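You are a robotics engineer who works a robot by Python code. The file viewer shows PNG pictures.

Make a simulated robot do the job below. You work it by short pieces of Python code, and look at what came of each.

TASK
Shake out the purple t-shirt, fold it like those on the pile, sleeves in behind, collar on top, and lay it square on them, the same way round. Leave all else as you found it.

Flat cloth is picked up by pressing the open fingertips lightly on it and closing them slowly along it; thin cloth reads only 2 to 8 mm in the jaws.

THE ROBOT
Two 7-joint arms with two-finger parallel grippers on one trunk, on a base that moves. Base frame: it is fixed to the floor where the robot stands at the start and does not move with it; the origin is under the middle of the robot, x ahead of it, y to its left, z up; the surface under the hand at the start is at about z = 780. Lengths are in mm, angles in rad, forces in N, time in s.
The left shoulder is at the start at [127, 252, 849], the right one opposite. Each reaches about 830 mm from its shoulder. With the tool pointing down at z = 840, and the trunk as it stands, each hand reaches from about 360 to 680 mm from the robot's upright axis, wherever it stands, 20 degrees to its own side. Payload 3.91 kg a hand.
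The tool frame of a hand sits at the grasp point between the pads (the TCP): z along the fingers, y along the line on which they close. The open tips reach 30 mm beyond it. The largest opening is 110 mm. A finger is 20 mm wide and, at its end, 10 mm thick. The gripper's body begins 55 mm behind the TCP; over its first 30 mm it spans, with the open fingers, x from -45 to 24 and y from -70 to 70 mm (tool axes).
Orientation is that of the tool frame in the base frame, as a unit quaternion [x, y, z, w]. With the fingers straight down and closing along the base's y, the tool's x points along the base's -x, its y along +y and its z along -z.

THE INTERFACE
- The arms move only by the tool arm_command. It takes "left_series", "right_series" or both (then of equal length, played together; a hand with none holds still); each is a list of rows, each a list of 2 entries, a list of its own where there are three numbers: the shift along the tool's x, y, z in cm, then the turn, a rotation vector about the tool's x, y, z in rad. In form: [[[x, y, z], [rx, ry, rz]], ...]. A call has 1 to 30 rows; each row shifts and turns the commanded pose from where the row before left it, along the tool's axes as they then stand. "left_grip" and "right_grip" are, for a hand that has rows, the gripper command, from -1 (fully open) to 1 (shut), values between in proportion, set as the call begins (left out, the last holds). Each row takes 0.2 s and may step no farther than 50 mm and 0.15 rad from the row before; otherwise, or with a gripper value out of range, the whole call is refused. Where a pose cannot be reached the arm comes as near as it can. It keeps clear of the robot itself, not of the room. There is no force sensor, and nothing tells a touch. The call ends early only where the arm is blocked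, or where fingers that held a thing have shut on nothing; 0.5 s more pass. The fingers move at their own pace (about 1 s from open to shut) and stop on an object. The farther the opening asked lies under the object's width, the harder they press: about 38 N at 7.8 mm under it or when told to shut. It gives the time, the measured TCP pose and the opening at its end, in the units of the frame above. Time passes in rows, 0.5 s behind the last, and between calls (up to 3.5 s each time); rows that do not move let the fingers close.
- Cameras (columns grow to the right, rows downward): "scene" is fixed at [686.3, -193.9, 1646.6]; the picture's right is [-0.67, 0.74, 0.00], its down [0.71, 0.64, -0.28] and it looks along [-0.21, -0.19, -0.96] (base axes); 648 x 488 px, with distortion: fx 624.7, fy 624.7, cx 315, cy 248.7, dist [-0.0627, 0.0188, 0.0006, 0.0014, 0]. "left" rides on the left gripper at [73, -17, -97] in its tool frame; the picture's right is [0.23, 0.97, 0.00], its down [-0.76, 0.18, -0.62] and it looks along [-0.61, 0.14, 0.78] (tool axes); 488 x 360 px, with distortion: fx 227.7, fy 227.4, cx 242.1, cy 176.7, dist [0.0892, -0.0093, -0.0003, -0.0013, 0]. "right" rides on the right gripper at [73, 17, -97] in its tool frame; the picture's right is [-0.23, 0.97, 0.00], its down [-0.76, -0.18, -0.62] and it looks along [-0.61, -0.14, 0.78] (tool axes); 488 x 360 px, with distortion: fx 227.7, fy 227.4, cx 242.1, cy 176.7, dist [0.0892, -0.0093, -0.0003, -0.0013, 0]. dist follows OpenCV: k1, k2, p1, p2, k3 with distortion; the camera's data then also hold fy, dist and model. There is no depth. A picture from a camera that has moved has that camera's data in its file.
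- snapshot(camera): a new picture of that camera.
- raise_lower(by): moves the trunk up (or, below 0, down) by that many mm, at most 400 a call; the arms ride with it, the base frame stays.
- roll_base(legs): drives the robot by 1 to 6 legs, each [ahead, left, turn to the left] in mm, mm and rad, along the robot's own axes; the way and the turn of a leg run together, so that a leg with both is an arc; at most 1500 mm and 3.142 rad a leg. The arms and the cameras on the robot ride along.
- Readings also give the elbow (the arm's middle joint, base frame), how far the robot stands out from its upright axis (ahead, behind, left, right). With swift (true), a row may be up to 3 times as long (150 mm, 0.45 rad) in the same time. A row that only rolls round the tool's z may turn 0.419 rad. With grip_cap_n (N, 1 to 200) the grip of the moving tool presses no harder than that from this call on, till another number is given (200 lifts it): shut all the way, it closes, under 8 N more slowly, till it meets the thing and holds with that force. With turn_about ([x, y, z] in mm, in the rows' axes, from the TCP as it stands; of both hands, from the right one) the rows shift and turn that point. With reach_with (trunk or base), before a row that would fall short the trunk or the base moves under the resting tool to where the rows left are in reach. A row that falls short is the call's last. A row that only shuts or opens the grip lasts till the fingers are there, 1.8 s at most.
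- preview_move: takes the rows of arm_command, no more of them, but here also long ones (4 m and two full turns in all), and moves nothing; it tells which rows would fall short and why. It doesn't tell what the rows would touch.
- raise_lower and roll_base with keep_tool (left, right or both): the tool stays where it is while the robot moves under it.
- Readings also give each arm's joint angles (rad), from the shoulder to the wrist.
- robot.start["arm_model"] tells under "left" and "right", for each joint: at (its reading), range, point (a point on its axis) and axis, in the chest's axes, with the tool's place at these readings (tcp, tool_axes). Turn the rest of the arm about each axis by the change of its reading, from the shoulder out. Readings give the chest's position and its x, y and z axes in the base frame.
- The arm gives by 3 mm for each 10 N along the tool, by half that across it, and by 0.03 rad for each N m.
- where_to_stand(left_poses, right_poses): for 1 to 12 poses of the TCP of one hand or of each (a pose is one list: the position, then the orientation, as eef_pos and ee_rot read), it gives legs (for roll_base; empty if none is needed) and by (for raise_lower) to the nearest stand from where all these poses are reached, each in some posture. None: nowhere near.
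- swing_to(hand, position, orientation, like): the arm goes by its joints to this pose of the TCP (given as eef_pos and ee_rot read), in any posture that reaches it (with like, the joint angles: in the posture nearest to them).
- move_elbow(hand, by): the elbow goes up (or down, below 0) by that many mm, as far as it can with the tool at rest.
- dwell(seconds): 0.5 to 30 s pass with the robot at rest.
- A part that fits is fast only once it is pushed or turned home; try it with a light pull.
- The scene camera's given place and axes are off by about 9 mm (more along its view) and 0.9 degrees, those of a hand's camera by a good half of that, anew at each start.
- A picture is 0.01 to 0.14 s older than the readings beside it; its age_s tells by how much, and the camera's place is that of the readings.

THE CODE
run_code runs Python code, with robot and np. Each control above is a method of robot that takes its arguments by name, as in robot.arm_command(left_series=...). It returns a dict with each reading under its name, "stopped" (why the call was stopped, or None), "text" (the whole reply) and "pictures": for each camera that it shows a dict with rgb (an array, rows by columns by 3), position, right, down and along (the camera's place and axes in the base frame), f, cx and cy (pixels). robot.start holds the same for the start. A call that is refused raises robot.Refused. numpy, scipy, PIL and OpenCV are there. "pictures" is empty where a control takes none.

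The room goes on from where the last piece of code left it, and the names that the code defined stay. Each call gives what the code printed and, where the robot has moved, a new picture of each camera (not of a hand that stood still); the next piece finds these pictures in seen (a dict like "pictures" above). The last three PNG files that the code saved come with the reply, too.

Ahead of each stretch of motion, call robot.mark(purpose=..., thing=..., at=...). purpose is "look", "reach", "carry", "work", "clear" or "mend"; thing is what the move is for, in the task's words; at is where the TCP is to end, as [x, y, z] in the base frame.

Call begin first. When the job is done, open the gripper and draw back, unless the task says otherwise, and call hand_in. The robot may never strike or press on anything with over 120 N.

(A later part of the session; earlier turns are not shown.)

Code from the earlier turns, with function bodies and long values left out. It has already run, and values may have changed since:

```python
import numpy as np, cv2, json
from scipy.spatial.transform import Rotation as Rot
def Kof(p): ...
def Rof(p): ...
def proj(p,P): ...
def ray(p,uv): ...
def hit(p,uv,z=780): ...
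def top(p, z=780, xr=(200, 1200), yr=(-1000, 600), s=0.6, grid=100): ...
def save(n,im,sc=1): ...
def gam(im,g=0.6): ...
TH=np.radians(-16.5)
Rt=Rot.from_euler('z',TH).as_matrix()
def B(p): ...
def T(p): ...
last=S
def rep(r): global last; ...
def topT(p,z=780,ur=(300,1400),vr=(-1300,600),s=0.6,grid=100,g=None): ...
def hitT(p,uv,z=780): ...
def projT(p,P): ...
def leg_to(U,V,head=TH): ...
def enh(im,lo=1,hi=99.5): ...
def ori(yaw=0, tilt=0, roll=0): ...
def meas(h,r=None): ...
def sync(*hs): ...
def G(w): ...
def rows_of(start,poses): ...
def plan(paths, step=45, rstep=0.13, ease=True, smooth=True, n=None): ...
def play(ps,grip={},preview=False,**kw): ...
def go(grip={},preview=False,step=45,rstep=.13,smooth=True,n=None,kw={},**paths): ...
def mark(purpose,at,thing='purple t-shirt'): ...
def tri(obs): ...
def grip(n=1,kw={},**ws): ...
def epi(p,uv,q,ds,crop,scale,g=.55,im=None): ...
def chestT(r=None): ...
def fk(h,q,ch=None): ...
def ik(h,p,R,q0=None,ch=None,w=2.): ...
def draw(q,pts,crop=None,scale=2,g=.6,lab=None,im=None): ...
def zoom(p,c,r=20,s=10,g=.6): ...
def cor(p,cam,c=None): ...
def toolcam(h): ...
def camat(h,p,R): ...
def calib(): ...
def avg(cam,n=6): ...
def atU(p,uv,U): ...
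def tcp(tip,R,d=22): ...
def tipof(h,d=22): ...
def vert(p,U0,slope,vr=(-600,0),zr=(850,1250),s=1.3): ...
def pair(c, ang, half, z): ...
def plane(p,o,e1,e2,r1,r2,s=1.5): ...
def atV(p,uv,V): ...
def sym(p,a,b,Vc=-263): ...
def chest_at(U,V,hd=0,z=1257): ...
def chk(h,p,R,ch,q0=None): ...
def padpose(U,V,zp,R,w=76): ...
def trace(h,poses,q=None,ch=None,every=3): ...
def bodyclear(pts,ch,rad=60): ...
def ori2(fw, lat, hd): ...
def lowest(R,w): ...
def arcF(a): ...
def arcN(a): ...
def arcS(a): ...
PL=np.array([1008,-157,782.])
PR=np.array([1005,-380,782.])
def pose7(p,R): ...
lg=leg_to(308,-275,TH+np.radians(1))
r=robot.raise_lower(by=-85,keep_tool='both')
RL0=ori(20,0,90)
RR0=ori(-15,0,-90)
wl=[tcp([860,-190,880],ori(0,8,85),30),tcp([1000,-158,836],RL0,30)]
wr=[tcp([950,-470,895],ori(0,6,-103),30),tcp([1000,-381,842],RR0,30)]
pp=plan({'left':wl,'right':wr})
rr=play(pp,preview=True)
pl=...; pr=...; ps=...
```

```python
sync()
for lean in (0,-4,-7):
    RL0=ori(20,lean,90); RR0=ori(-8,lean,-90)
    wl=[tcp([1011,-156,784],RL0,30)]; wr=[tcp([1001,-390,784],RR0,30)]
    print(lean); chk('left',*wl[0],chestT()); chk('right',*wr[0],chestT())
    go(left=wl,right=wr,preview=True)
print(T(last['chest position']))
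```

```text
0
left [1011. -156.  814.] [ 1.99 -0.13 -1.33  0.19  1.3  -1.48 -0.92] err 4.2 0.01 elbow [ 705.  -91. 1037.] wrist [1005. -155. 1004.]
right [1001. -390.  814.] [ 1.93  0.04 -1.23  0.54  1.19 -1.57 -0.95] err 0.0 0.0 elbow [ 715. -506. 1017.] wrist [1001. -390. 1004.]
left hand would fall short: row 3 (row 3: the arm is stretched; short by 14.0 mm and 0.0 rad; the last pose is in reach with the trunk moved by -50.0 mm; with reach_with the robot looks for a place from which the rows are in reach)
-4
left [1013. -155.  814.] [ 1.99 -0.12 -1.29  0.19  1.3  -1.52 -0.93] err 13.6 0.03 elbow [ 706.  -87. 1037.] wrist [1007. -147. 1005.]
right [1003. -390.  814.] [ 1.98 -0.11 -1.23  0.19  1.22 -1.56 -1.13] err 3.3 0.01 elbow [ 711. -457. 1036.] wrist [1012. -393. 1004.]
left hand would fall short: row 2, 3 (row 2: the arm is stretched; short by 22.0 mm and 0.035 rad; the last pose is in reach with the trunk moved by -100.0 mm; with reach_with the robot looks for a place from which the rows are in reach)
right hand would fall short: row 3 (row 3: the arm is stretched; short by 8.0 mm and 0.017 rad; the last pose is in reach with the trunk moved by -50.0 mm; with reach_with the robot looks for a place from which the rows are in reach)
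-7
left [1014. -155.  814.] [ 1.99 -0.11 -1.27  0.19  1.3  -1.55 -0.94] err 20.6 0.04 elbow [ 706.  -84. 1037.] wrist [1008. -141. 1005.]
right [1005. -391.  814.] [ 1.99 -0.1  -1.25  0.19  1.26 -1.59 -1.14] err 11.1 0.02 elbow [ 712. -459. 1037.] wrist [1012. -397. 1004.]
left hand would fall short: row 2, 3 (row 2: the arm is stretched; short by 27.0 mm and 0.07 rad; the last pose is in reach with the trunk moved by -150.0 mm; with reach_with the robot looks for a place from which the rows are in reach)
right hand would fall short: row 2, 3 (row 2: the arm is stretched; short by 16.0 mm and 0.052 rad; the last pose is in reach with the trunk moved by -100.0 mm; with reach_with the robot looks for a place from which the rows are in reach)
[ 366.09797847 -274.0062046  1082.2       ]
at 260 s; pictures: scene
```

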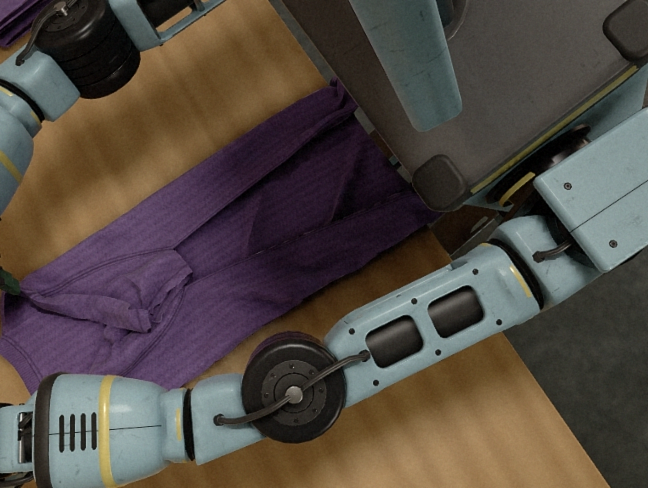

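```python
def atV(p,uv,V):
    d=T(ray(p,uv)[0]); c=T(p['position']); return np.round(c+d*(V-c[1])/d[1],0)
for uv in [(478,158),(503,205),(533,200),(490,178),(447,245),(500,215)]:
    print(uv,[atV(ps,uv,V) for V in (-110,-135,-160,-190)])
print(hitT(ps,(447,245),755),hitT(ps,(447,245),600))
```

```text
(478, 158) [array([ 501., -110., 1206.]), array([ 452., -135., 1107.]), array([ 403., -160., 1007.]), array([ 344., -190.,  888.])]
(503, 205) [array([ 379., -110.,  936.]), array([ 303., -135.,  777.]), array([ 227., -160.,  617.]), array([ 136., -190.,  426.])]
(533, 200) [array([ 288., -110.,  833.]), array([ 193., -135.,  651.]), array([  97., -160.,  469.]), array([ -18., -190.,  251.])]
(490, 178) [array([ 459., -110., 1116.]), array([ 401., -135.,  997.]), array([ 343., -160.,  877.]), array([ 273., -190.,  734.])]
(447, 245) [array([ 453., -110.,  893.]), array([ 393., -135.,  724.]), array([ 334., -160.,  555.]), array([ 263., -190.,  352.])]
(500, 215) [array([ 362., -110.,  876.]), array([ 283., -135.,  703.]), array([ 203., -160.,  531.]), array([ 108., -190.,  324.])]
[ 404.32035542 -130.3648869   755.        ] [ 349.78979446 -153.3167828   600.        ]
at 260 s; pictures: none, as the robot has not moved
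```

```python
r=robot.roll_base(legs=[leg_to(344,-272,TH+np.radians(0))],keep_tool='both'); rep(r); sync()
RL0=ori(20,-5,90); RR0=ori(-8,-6,-90)
wl=[tcp([1011,-156,806],RL0,30)]; wr=[tcp([1001,-389,816],RR0,30)]
rr=go(left=[tcp([1012,-156,783],RL0,30)],right=[tcp([1002,-390,783],RR0,30)],preview=True)
if 'every row' in rr['text']:
    go(left=wl,right=wr,grip={'left':37,'right':37},step=20)
    pl=avg('left',5); pr=avg('right',5)
    save('a.png',np.hstack([gam(pl['rgb'][40:240,130:370]),gam(pr['rgb'][40:240,130:370])]),3)
    save('b.png',np.hstack([topT(pl,785,(930,1080),(-240,-100),5,10,g=.6),topT(pr,785,(930,1080),(-440,-300),5,10,g=.6)]))
```

```text
t 262.2 stopped: None
left T [1000.  -158.9  864.6] w 43.7 q [1.993, 0.19, -1.353, 0.932, 1.349, -1.648, -0.51] elbowT [ 748.   19. 1037.]
right T [1000.8 -382.5  870.7] w 56.4 q [1.944, 0.197, -1.22, 0.946, 1.243, -1.721, -0.607] elbowT [ 749. -557. 1025.]
base [256.3, -353.2, -0.285] T [ 346. -266.    0.] out [720.0, 310.0, 360.0, 360.0] chest [309.3, -371.9, 1083.7] [0.818, -0.2381, -0.5236] travel [-337.0, 178.0]
every row is in reach
t 263.3 stopped: None
left T [1013.2 -154.8  836.4] w 36.6 q [1.974, 0.077, -1.339, 0.63, 1.375, -1.637, -0.691] elbowT [ 749.  -19. 1031.]
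right T [1003.9 -389.   845.4] w 37.2 q [1.937, 0.126, -1.223, 0.731, 1.279, -1.73, -0.862] elbowT [ 750. -533. 1022.]
base [256.3, -353.2, -0.285] T [ 346. -266.    0.] out [740.0, 310.0, 320.0, 340.0] chest [309.2, -371.7, 1083.7] [0.8181, -0.2382, -0.5235] travel [-337.0, 178.0]
left meas-cmd [-0.3  0.3  0.5] ang 0.003
right meas-cmd [-0.2  0.4 -0.4] ang 0.009
at 263 s; pictures: scene, right, left, a.png, b.png
```

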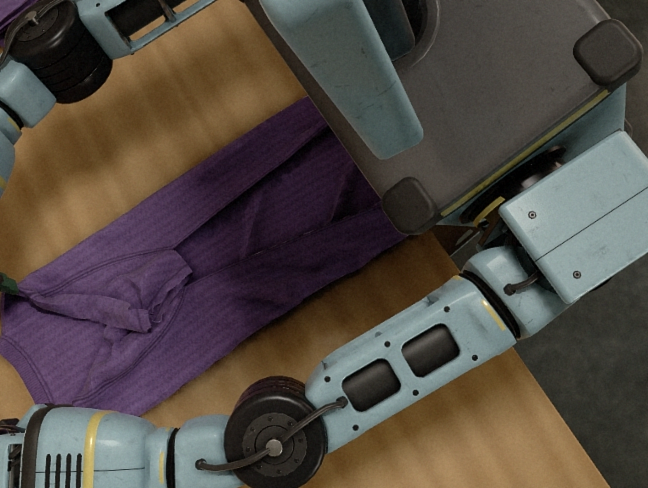

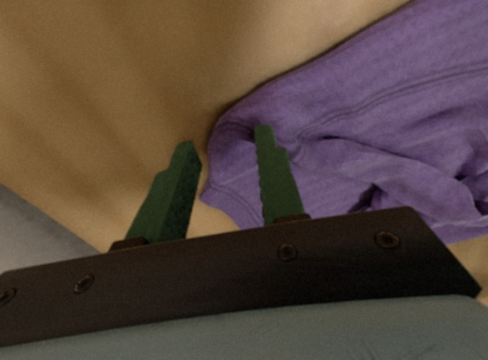

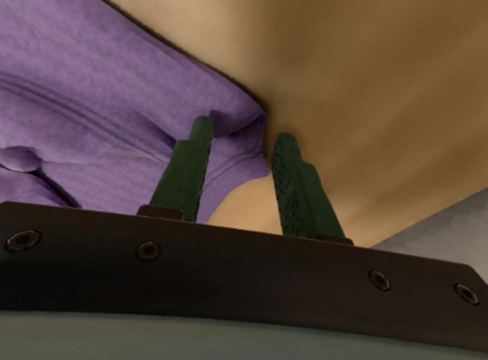

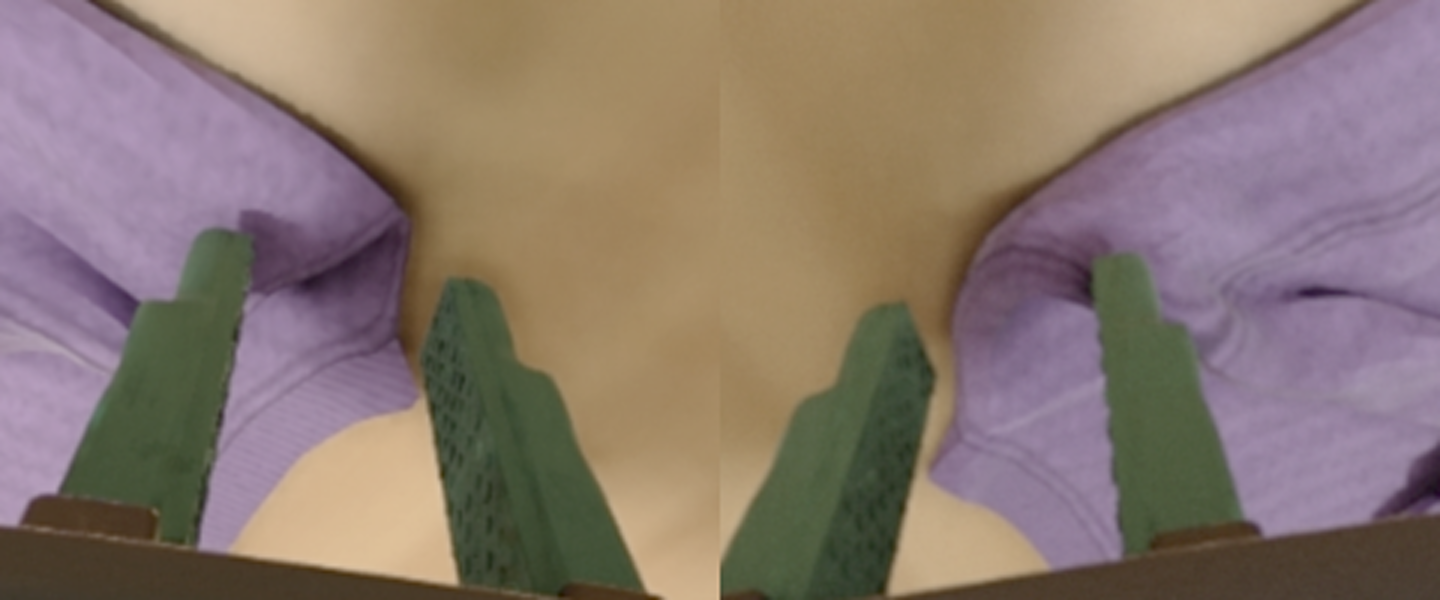

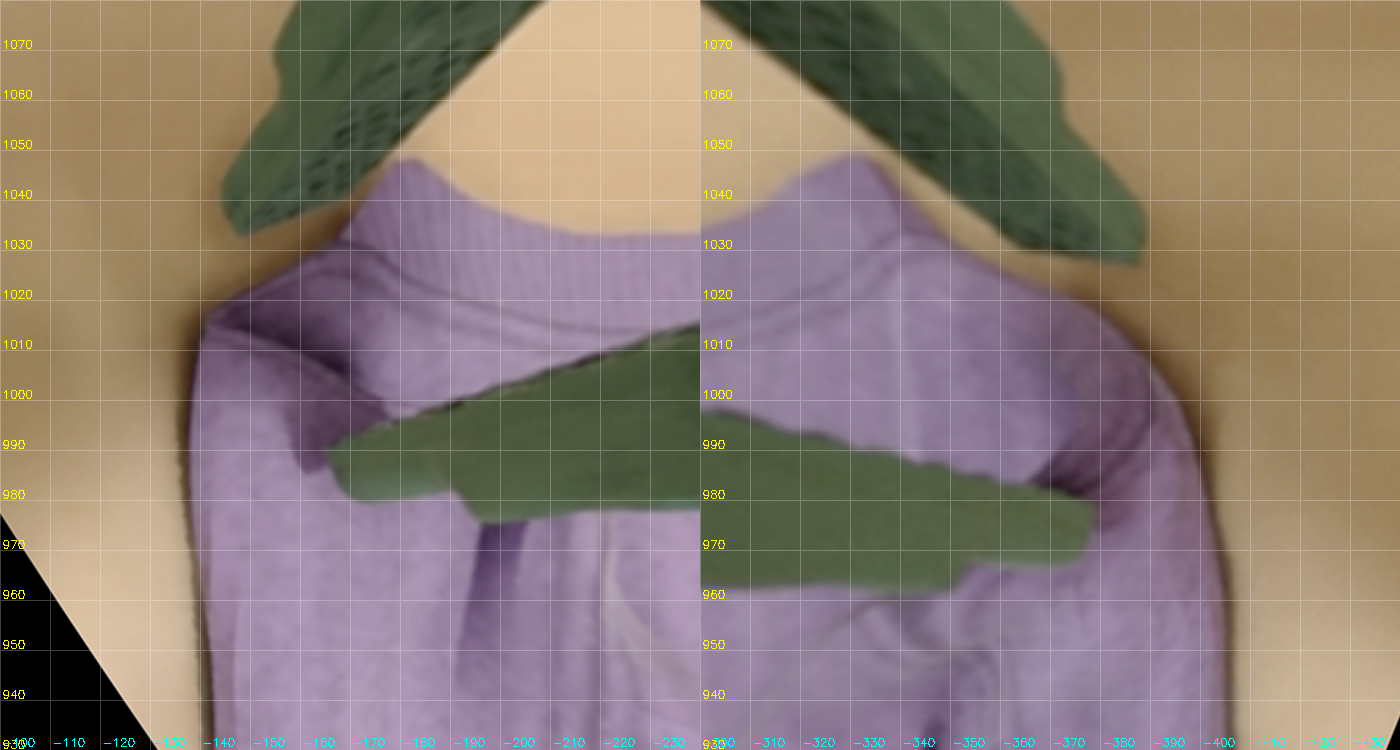

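```python
go(left=[tcp([1011,-156,783],RL0,30)],right=[tcp([1001,-389,783],RR0,30)],step=14)
pl=avg('left',4); pr=avg('right',4)
save('a.png',np.hstack([gam(pl['rgb'][40:240,130:370]),gam(pr['rgb'][40:240,130:370])]),3)
```

```text
t 264.5 stopped: None
left T [1013.1 -154.4  816.1] w 36.6 q [1.943, 0.065, -1.339, 0.602, 1.356, -1.602, -0.707] elbowT [ 748.  -22. 1021.]
right T [1003.7 -389.5  813.5] w 37.2 q [1.892, 0.113, -1.23, 0.7, 1.253, -1.677, -0.881] elbowT [ 748. -528. 1007.]
base [256.3, -353.2, -0.285] T [ 346. -266.    0.] out [740.0, 310.0, 320.0, 340.0] chest [308.5, -371.7, 1083.8] [0.8184, -0.2382, -0.5229] travel [-337.0, 178.0]
left meas-cmd [-0.4  0.7  3.2] ang 0.002
right meas-cmd [-0.5 -0.1  0.7] ang 0.005
at 264 s; pictures: scene, right, left, a.png
```

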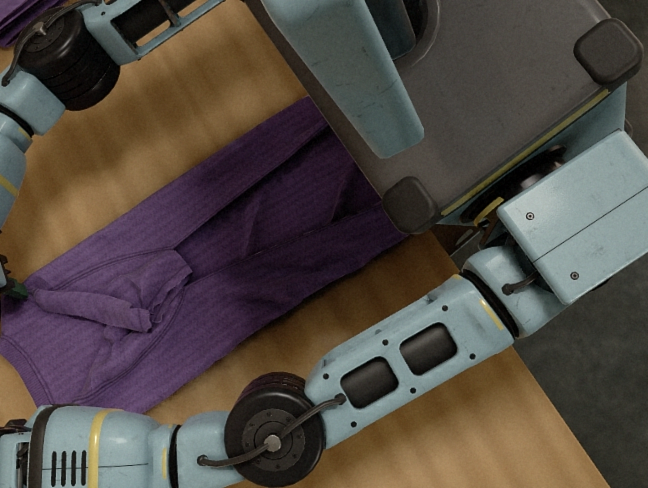

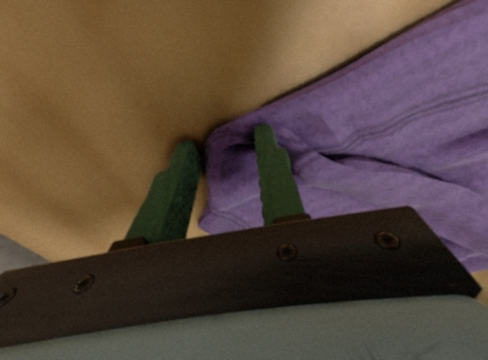

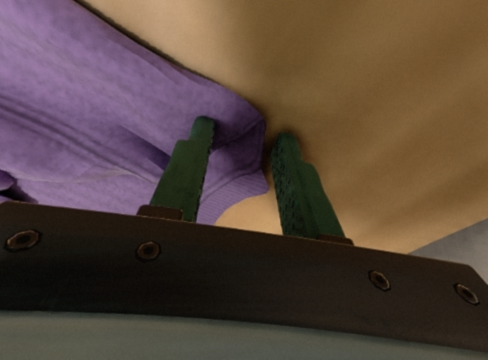

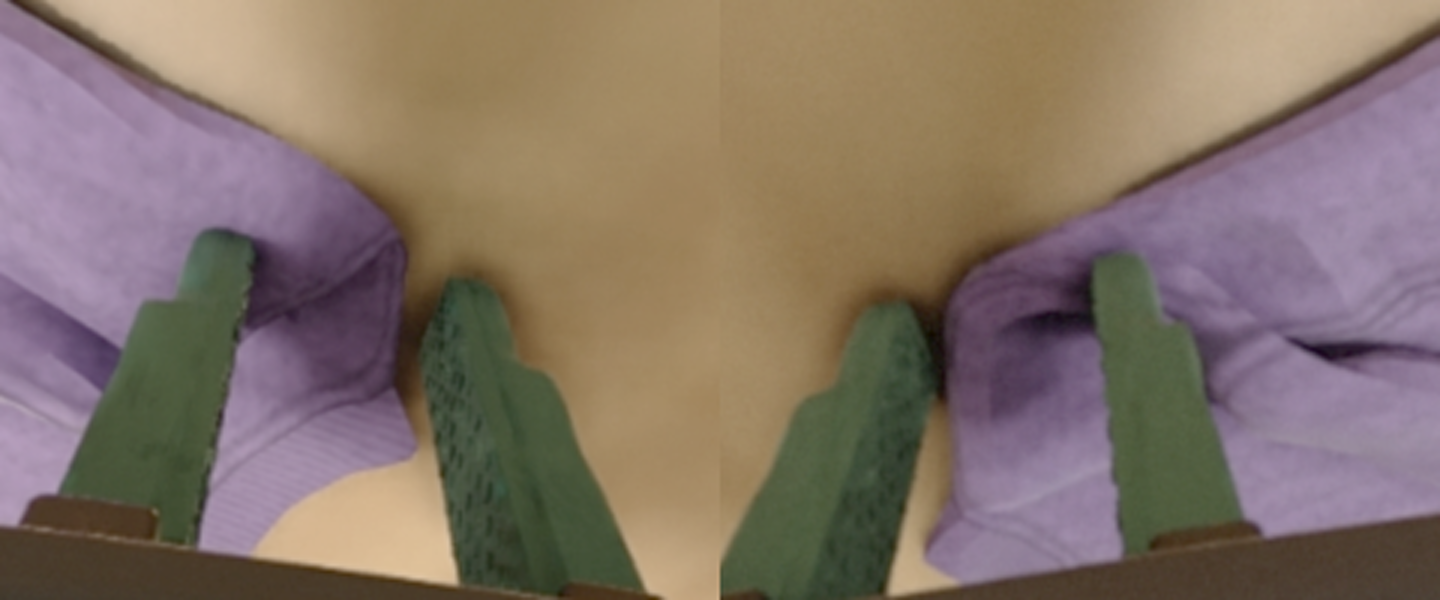

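```python
go(left=[tcp([1005,-158,783.5],RL0,30)],right=[tcp([994,-388,781],RR0,30)],grip={'left':0,'right':0},n=5)
pl=avg('left',4); pr=avg('right',4)
save('a.png',np.hstack([gam(pl['rgb'][40:240,130:370]),gam(pr['rgb'][40:240,130:370])]),3)
```

```text
t 266.4 stopped: None
left T [1007.6 -157.2  817.1] w 2.8 q [1.936, 0.094, -1.337, 0.677, 1.353, -1.609, -0.663] elbowT [ 748.  -13. 1018.]
right T [ 997.8 -388.8  813.4] w 2.5 q [1.878, 0.143, -1.227, 0.775, 1.251, -1.684, -0.84] elbowT [ 747. -538. 1003.]
base [256.3, -353.3, -0.285] T [ 346. -266.    0.] out [730.0, 310.0, 330.0, 350.0] chest [308.5, -371.7, 1083.8] [0.8184, -0.2382, -0.5229] travel [-337.0, 178.0]
left meas-cmd [ 0.2 -0.1  3.7] ang 0.005
right meas-cmd [ 0.7 -0.4  2.6] ang 0.003
at 266 s; pictures: scene, right, left, a.png
```

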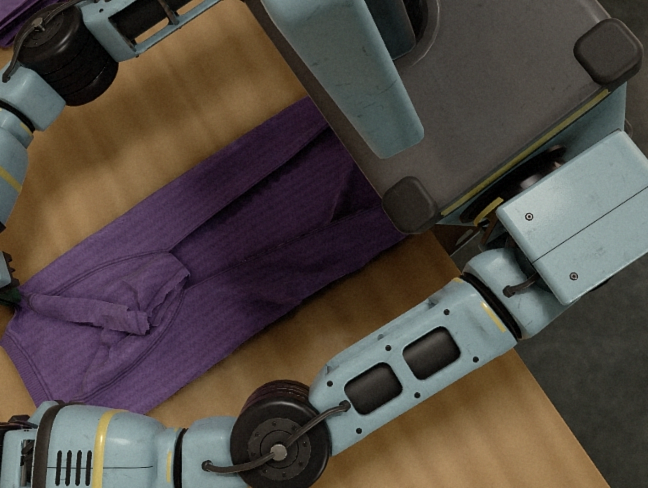

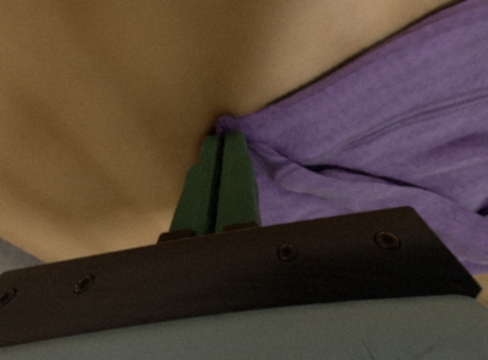

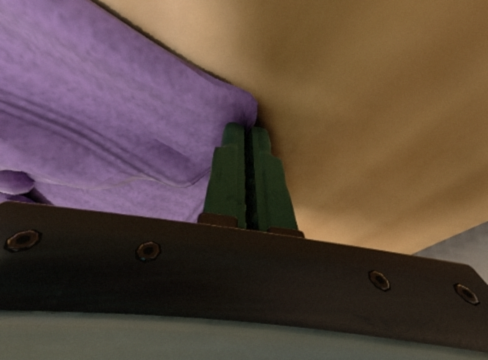

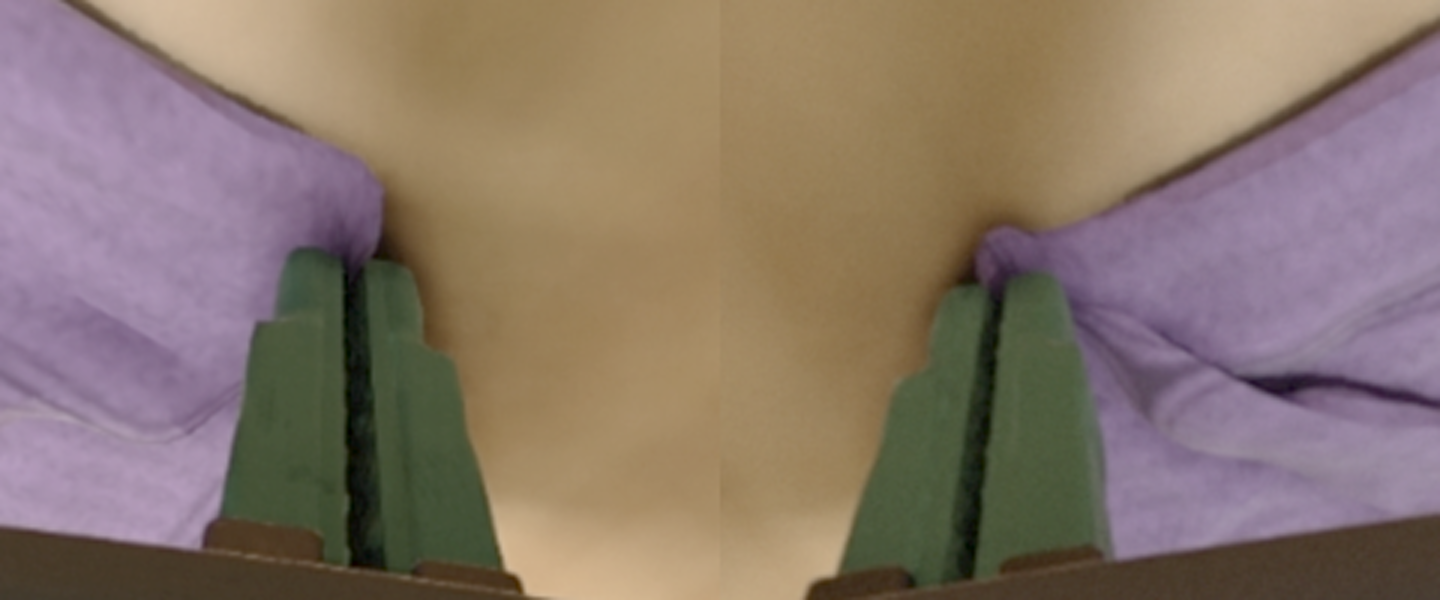

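```python
L1=[tcp([992,-157,812],ori(17,2,90),30),tcp([950,-159,872],ori(10,22,90),30)]
R1=[tcp([984,-390,812],ori(-7,2,-90),30),tcp([947,-393,872],ori(-3,22,-90),30)]
mark('work',tcp([390,-420,805],ori(20,85,-90),30)[0],'collar end of the purple t-shirt')
rr=go(left=L1,right=R1,preview=True)
go(left=L1,right=R1,step=28)
pl=avg('left',4); pr=avg('right',4); ps=avg('scene',4)
save('a.png',np.hstack([gam(pl['rgb']),gam(pr['rgb'])]),1.6)
save('b.png',gam(ps['rgb'][180:488,0:330]),3)
```

```text
every row is in reach
t 268.5 stopped: None
left T [ 939.3 -161.1  900.4] w 2.8 q [2.007, 0.44, -1.408, 1.653, 1.103, -1.609, -0.229] elbowT [ 730.   99. 1042.]
right T [ 934.8 -392.5  899.7] w 2.5 q [1.885, 0.501, -1.248, 1.721, 1.035, -1.66, -0.405] elbowT [ 720. -653. 1011.]
base [256.3, -353.2, -0.285] T [ 346. -266.    0.] out [630.0, 310.0, 440.0, 460.0] chest [309.2, -371.8, 1083.7] [0.818, -0.2381, -0.5236] travel [-337.0, 178.0]
left meas-cmd [ 0.4 -0.1  0.6] ang 0.006
right meas-cmd [-1.  -0.1 -0.1] ang 0.006
at 269 s; pictures: scene, right, left, a.png, b.png
```

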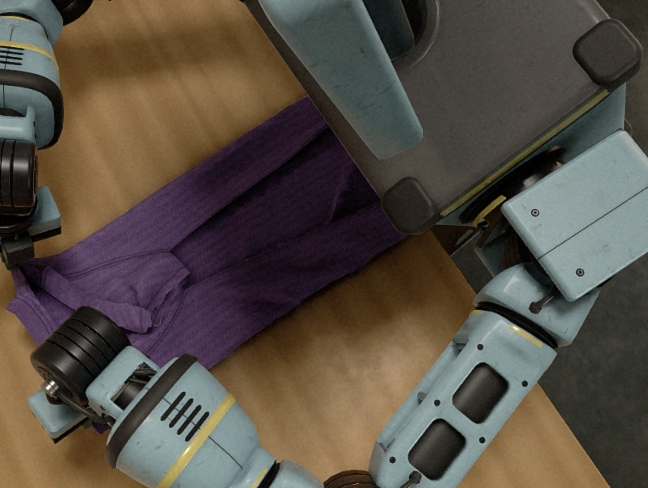

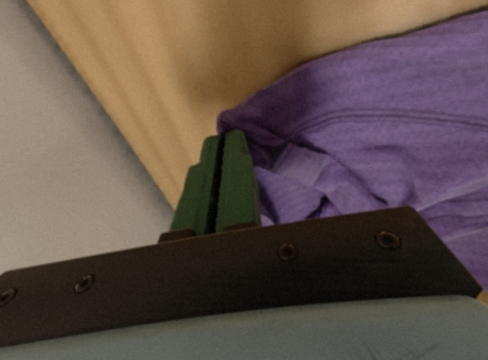

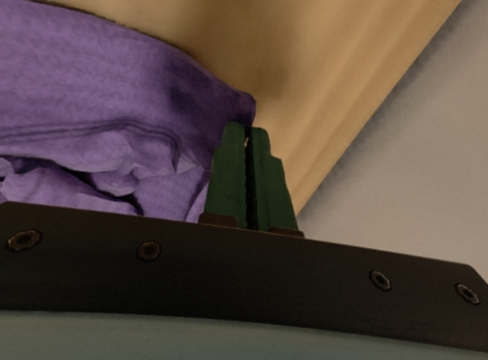

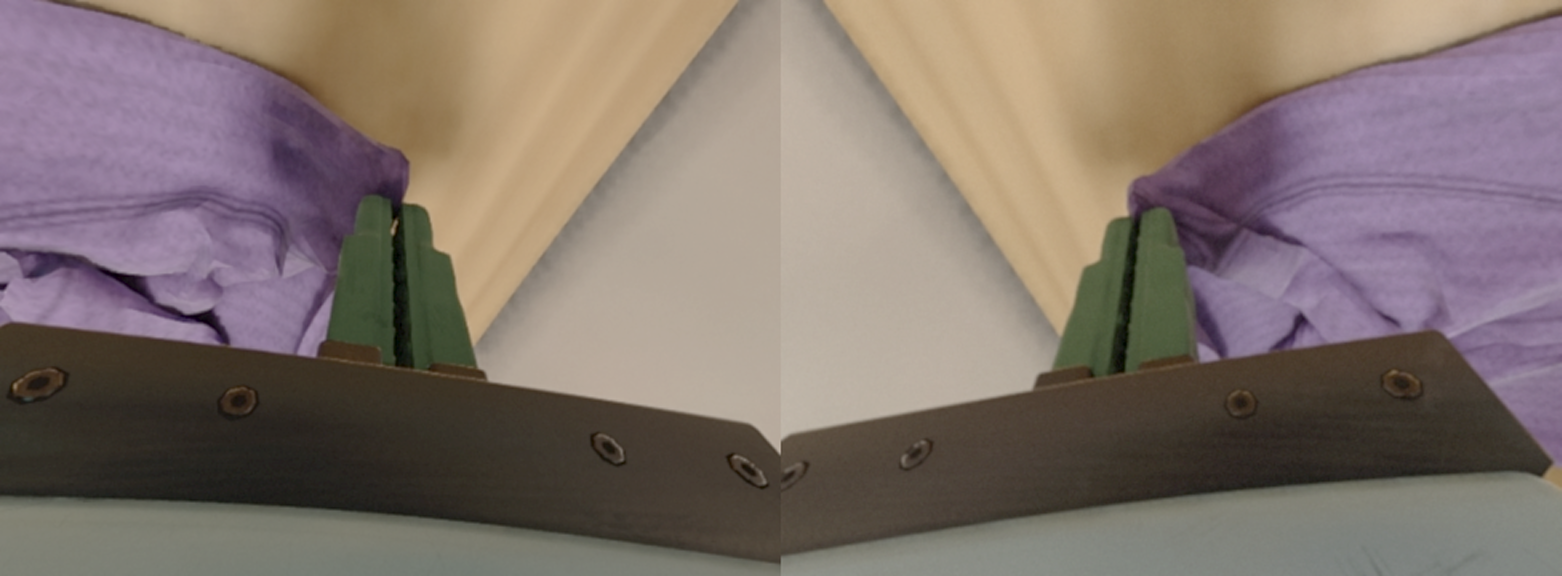

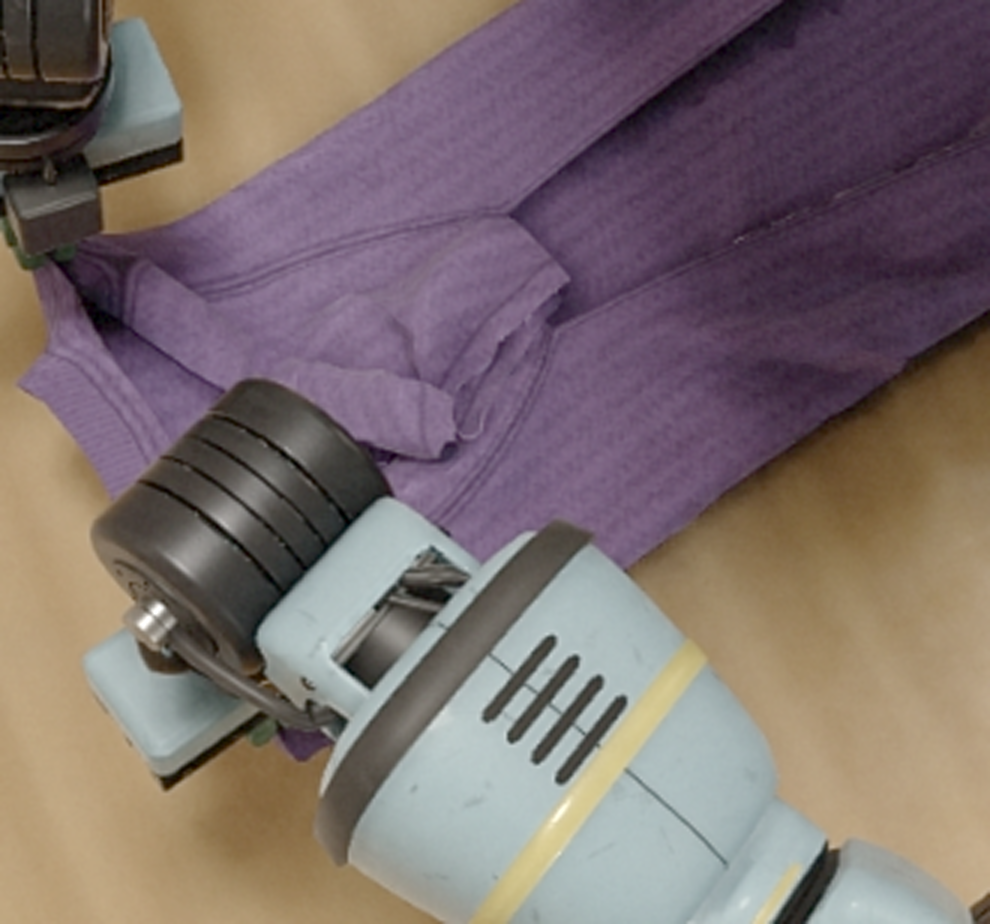

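```python
L2=[tcp([920,-160,892],ori(3,48,90),30),tcp([880,-161,900],ori(-3,70,90),30)]
R2=[tcp([917,-395,892],ori(2,48,-90),30),tcp([880,-397,900],ori(6,70,-90),30)]
pp=plan({'left':L2,'right':R2},step=30); trace('left',pp['left'],every=4); trace('right',pp['right'],every=4)
rr=play(pp,preview=True)
if 'every row' in rr['text']:
    play(pp)
    r=robot.raise_lower(by=75); rep(r); sync()
    pl=avg('left',4); pr=avg('right',4); ps=avg('scene',4)
    save('a.png',np.hstack([gam(pl['rgb']),gam(pr['rgb'])]),1.6)
    save('b.png',gam(ps['rgb'][150:488,0:360]),3)
```

```text
l 0 [ 934. -161.  902.] [ 2.01  0.46 -1.42  1.72  1.05 -1.6  -0.2 ] 0.0 0.0
l 4 [ 889. -161.  912.] [ 1.97  0.58 -1.57  2.16  0.5  -1.6   0.02] 0.0 0.0
l 7 [ 852. -160.  910.] [ 1.91  0.63 -1.73  2.34  0.04 -1.65  0.11] 0.0 0.0
r 0 [ 931. -393.  902.] [ 1.88  0.52 -1.26  1.79  0.98 -1.64 -0.38] 0.0 0.0
r 4 [ 886. -397.  912.] [ 1.79  0.68 -1.37  2.22  0.45 -1.56 -0.19] 0.0 0.0
r 7 [ 852. -400.  910.] [ 1.68  0.76 -1.5   2.39 -0.03 -1.54 -0.09] 0.0 0.0
every row is in reach
t 270.6 stopped: None
left T [ 851.9 -159.6  910.9] w 2.5 q [1.93, 0.623, -1.742, 2.344, 0.051, -1.656, 0.129] elbowT [ 699.  155. 1013.]
right T [ 851.4 -400.1  910.4] w 2.5 q [1.705, 0.759, -1.517, 2.396, -0.024, -1.543, -0.073] elbowT [ 662. -727.  968.]
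base [256.3, -353.2, -0.285] T [ 346. -266.    0.] out [540.0, 310.0, 490.0, 520.0] chest [309.5, -371.9, 1083.1] [0.8177, -0.2379, -0.5241] travel [-337.0, 178.0]
left meas-cmd [ 0.1 -0.1  0.6] ang 0.003
right meas-cmd [-0.6 -0.1  0.1] ang 0.003
t 272.1 stopped: None
left T [ 852.5 -159.5  984.4] w 2.5 q [1.255, 0.565, -1.15, 2.297, -0.147, -1.576, -0.386] elbowT [625. 139. 954.]
right T [ 851.1 -400.1  983.8] w 2.5 q [1.126, 0.634, -1.004, 2.347, -0.129, -1.47, -0.489] elbowT [ 597. -696.  939.]
base [256.3, -353.2, -0.285] T [ 346. -266.    0.] out [540.0, 290.0, 480.0, 500.0] chest [294.3, -367.5, 1157.9] [0.866, -0.252, -0.432] travel [-412.0, 103.0]
at 273 s; pictures: scene, right, left, a.png, b.png
```

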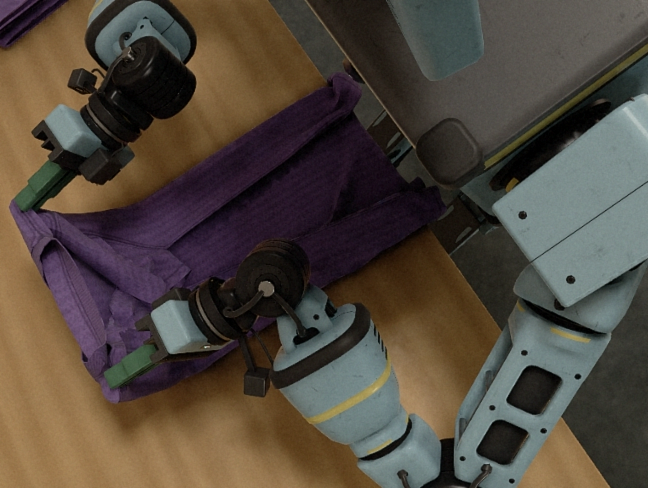

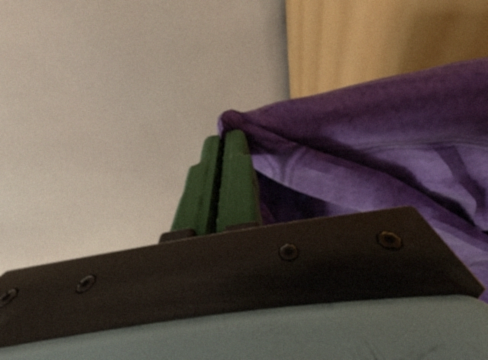

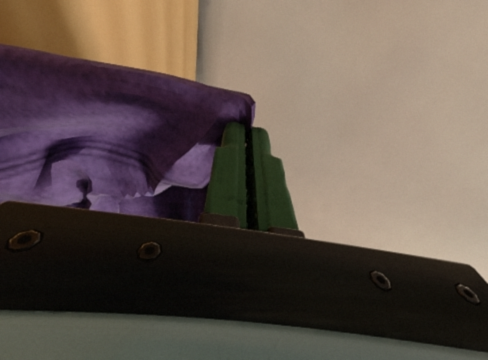

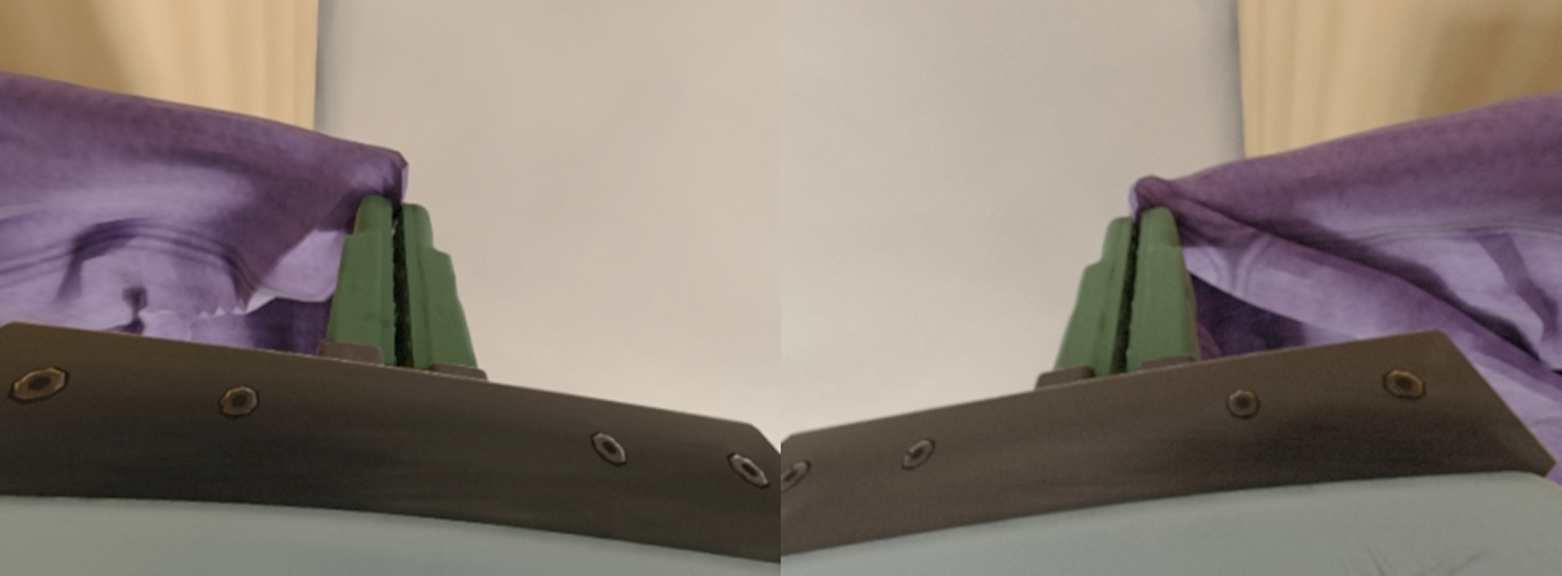

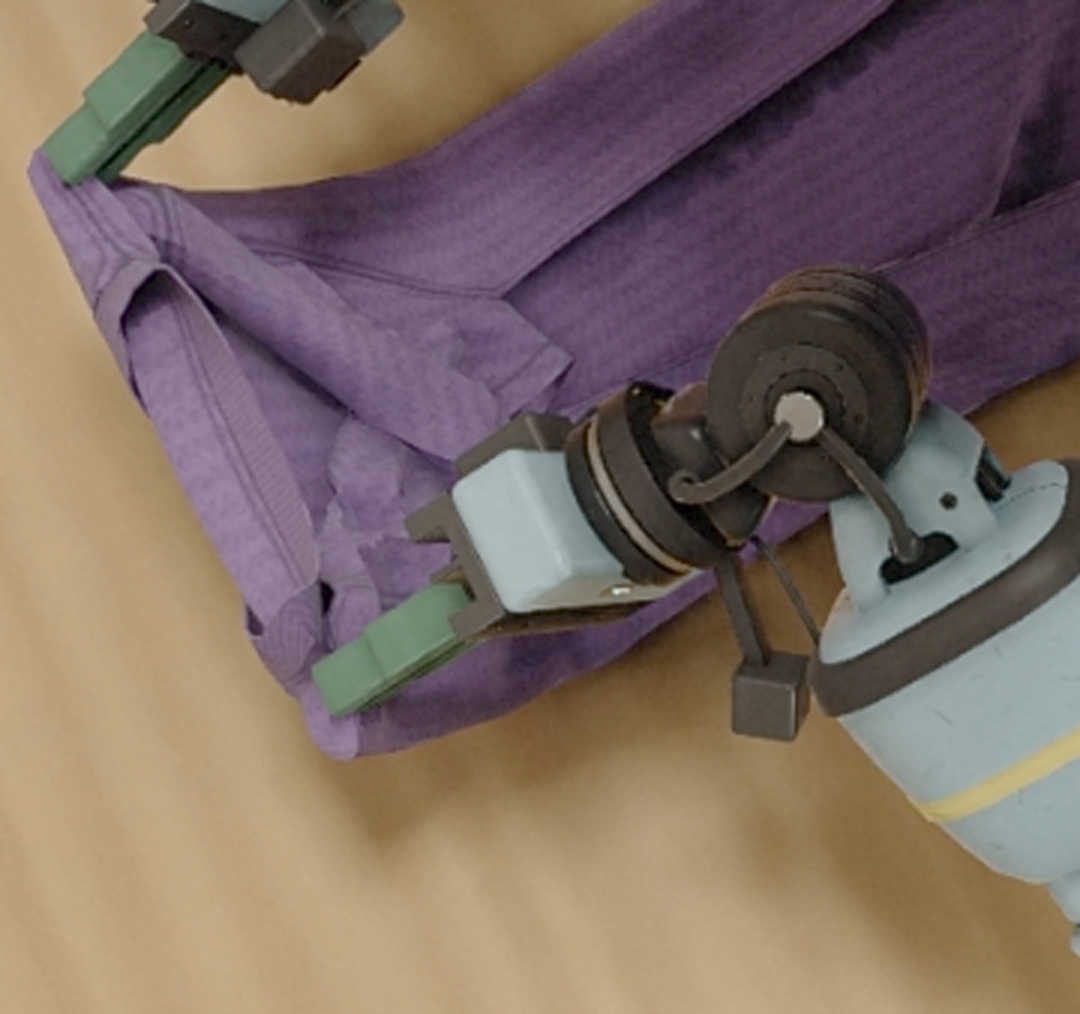

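```python
r=robot.snapshot(camera='scene'); print({k:r[k] for k in r if k in ('t','left_width','right_width','left_eef_pos','right_eef_pos')})
print(np.round(tipof('left',30)),np.round(tipof('right',30)))
ps=avg('scene',6)
save('a.png',topT(ps,783,(340,1080),(-600,-50),1.3,50,g=.6))
ch=chest_at(-30,-290,0,1158)
ql=last['left_joint angles']; qr=last['right_joint angles']
for (tl,Rl),(tr,Rr) in [(([505,-185,974],ori(-3,70,90)),([505,-421,974],ori(6,70,-90))),(([430,-190,890],ori(-8,80,90)),([440,-424,890],ori(12,80,-90))),(([372,-192,808],ori(-13,86,90)),([398,-424,808],ori(15,86,-90)))]:
    ql=chk('left',*tcp(tl,Rl,30),ch,ql); qr=chk('right',*tcp(tr,Rr,30),ch,qr); print(bodyclear(fk('left',ql,ch)[2],ch))
```

```text
{}
[ 881. -161.  974.] [ 879. -397.  974.]
left [ 477. -184.  984.] [ 1.25  0.56 -1.15  2.3  -0.16 -1.59 -0.38] err 0.0 0.0 elbow [253. 116. 953.] wrist [ 299. -174. 1049.]
right [ 477. -424.  984.] [ 1.12  0.64 -1.    2.35 -0.11 -1.46 -0.49] err 0.0 0.0 elbow [ 221. -721.  940.] wrist [ 299. -443. 1049.]
130
left [ 401. -186.  895.] [ 1.01  0.68 -1.43  2.32 -0.72 -1.41 -0.15] err 0.0 0.0 elbow [183. 147. 916.] wrist [ 215. -160.  928.]
right [ 411. -430.  895.] [ 0.82  0.81 -1.19  2.34 -0.69 -1.14 -0.2 ] err 0.0 0.0 elbow [ 134. -763.  921.] wrist [ 228. -469.  928.]
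105
left [ 343. -185.  810.] [ 0.87  0.71 -1.63  2.12 -1.15 -1.32  0.15] err 0.0 0.0 elbow [142. 156. 901.] wrist [ 158. -143.  823.]
right [ 369. -432.  810.] [ 0.69  0.81 -1.34  2.12 -1.18 -1.05  0.18] err 0.0 0.0 elbow [  98. -764.  909.] wrist [ 186. -481.  823.]
98
at 273 s; pictures: a.png
```

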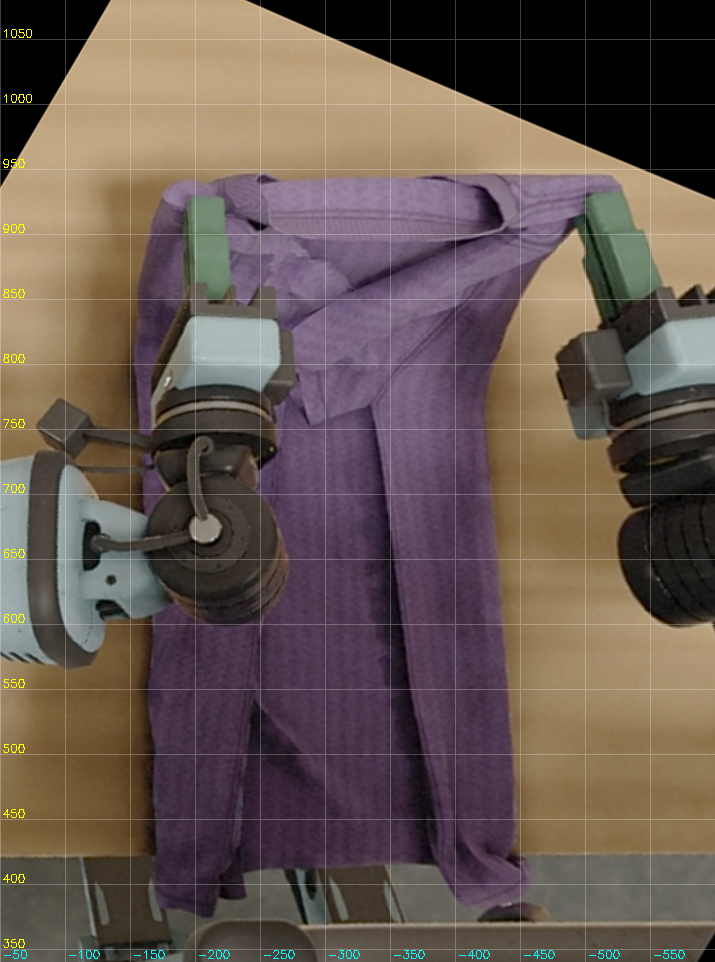

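```python
mark('work',tcp([398,-424,808],ori(15,86,-90),30)[0],'collar end of the purple t-shirt')
r=robot.roll_base(legs=[leg_to(-19,-289,TH+np.radians(0.5))]); rep(r); sync()
print(np.round(tipof('left',30)),np.round(tipof('right',30)))
pl=avg('left',4); pr=avg('right',4); ps=avg('scene',6)
save('a.png',np.hstack([gam(pl['rgb']),gam(pr['rgb'])]),1.6)
save('b.png',topT(ps,790,(300,900),(-650,-50),1.6,50,g=.6))
```

```text
t 275.8 stopped: None
left T [ 484.1 -182.9  985.7] w 2.5 q [1.258, 0.565, -1.148, 2.299, -0.143, -1.578, -0.387] elbowT [258. 116. 954.]
right T [ 482.9 -423.5  985.6] w 2.5 q [1.133, 0.632, -1.002, 2.349, -0.117, -1.477, -0.49] elbowT [ 231. -719.  940.]
base [-104.2, -271.6, -0.279] T [ -23. -290.    0.] out [540.0, 290.0, 480.0, 500.0] chest [-66.0, -285.3, 1157.7] [0.8658, -0.252, -0.4323] travel [-411.0, 103.0]
[ 512. -184.  976.] [ 511. -421.  975.]
at 276 s; pictures: scene, right, left, a.png, b.png
```

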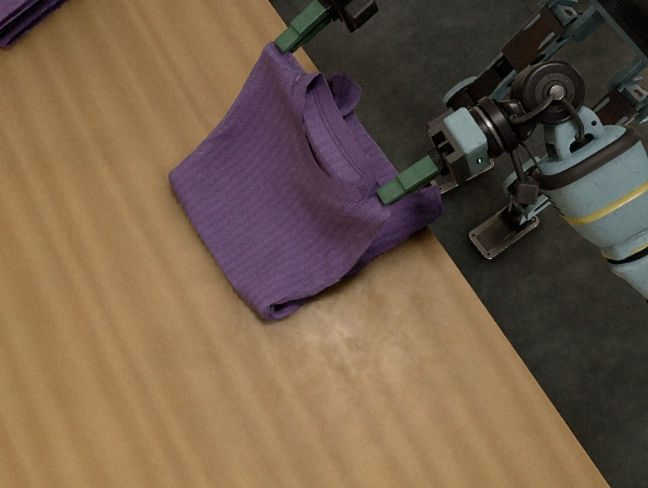

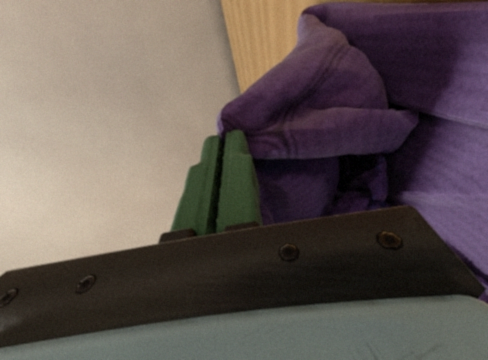

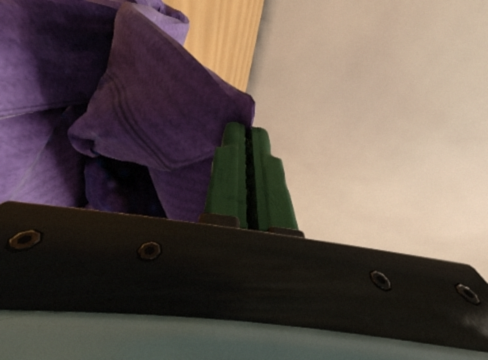

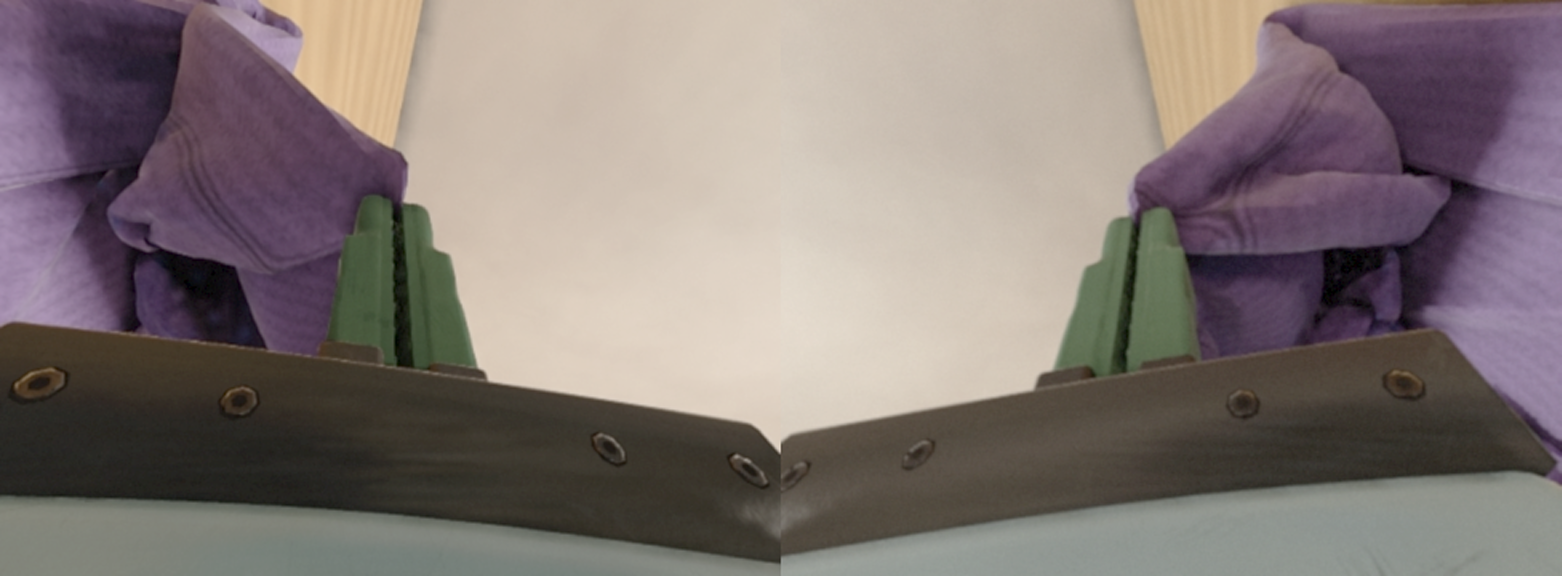

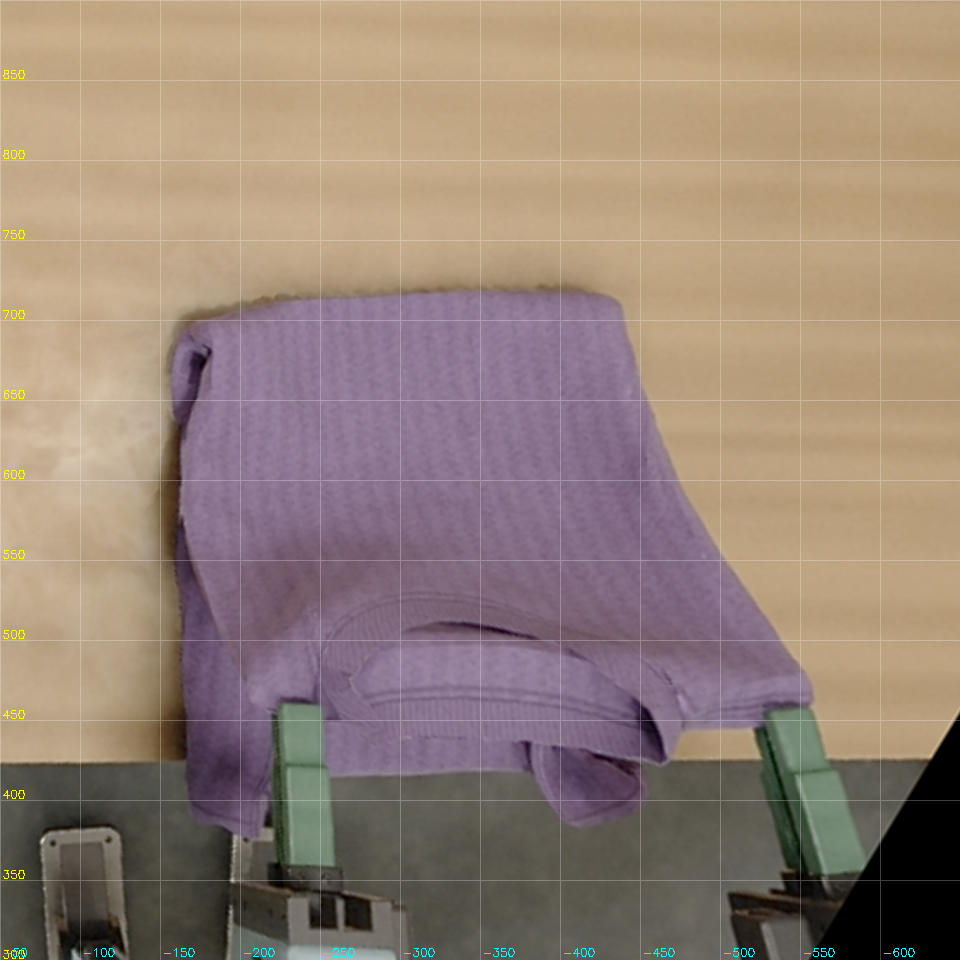

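```python
RLe=ori(-10,87,90); RRe=ori(12,87,-90)
L3=[tcp([445,-186,905],ori(-6,79,90),30),tcp([395,-187,842],ori(-9,85,90),30),tcp([378,-187,814],RLe,30)]
R3=[tcp([452,-423,905],ori(9,79,-90),30),tcp([410,-424,845],ori(11,85,-90),30),tcp([394,-424,818],RRe,30)]
rr=go(left=L3,right=R3,preview=True)
if 'every row' in rr['text']:
    go(left=L3,right=R3,step=26)
    pl=avg('left',4); pr=avg('right',4); ps=avg('scene',6)
    save('a.png',np.hstack([gam(pl['rgb']),gam(pr['rgb'])]),1.6)
    save('b.png',topT(ps,797,(280,780),(-560,-80),2,50,g=.6))
```

```text
every row is in reach
t 278.6 stopped: None
left T [ 347.5 -182.6  815.7] w 2.5 q [0.822, 0.696, -1.576, 2.129, -1.171, -1.339, 0.119] elbowT [135. 151. 893.]
right T [ 364.1 -429.8  819.8] w 2.5 q [0.618, 0.78, -1.283, 2.155, -1.208, -1.093, 0.12] elbowT [  90. -758.  897.]
base [-104.5, -271.6, -0.279] T [ -23. -290.    0.] out [420.0, 290.0, 510.0, 530.0] chest [-65.9, -285.3, 1157.6] [0.8655, -0.2519, -0.4329] travel [-411.0, 103.0]
left meas-cmd [-1.  -0.8  0.1] ang 0.003
right meas-cmd [-0.6  0.4  0.2] ang 0.005
at 280 s; pictures: scene, right, left, a.png, b.png
```

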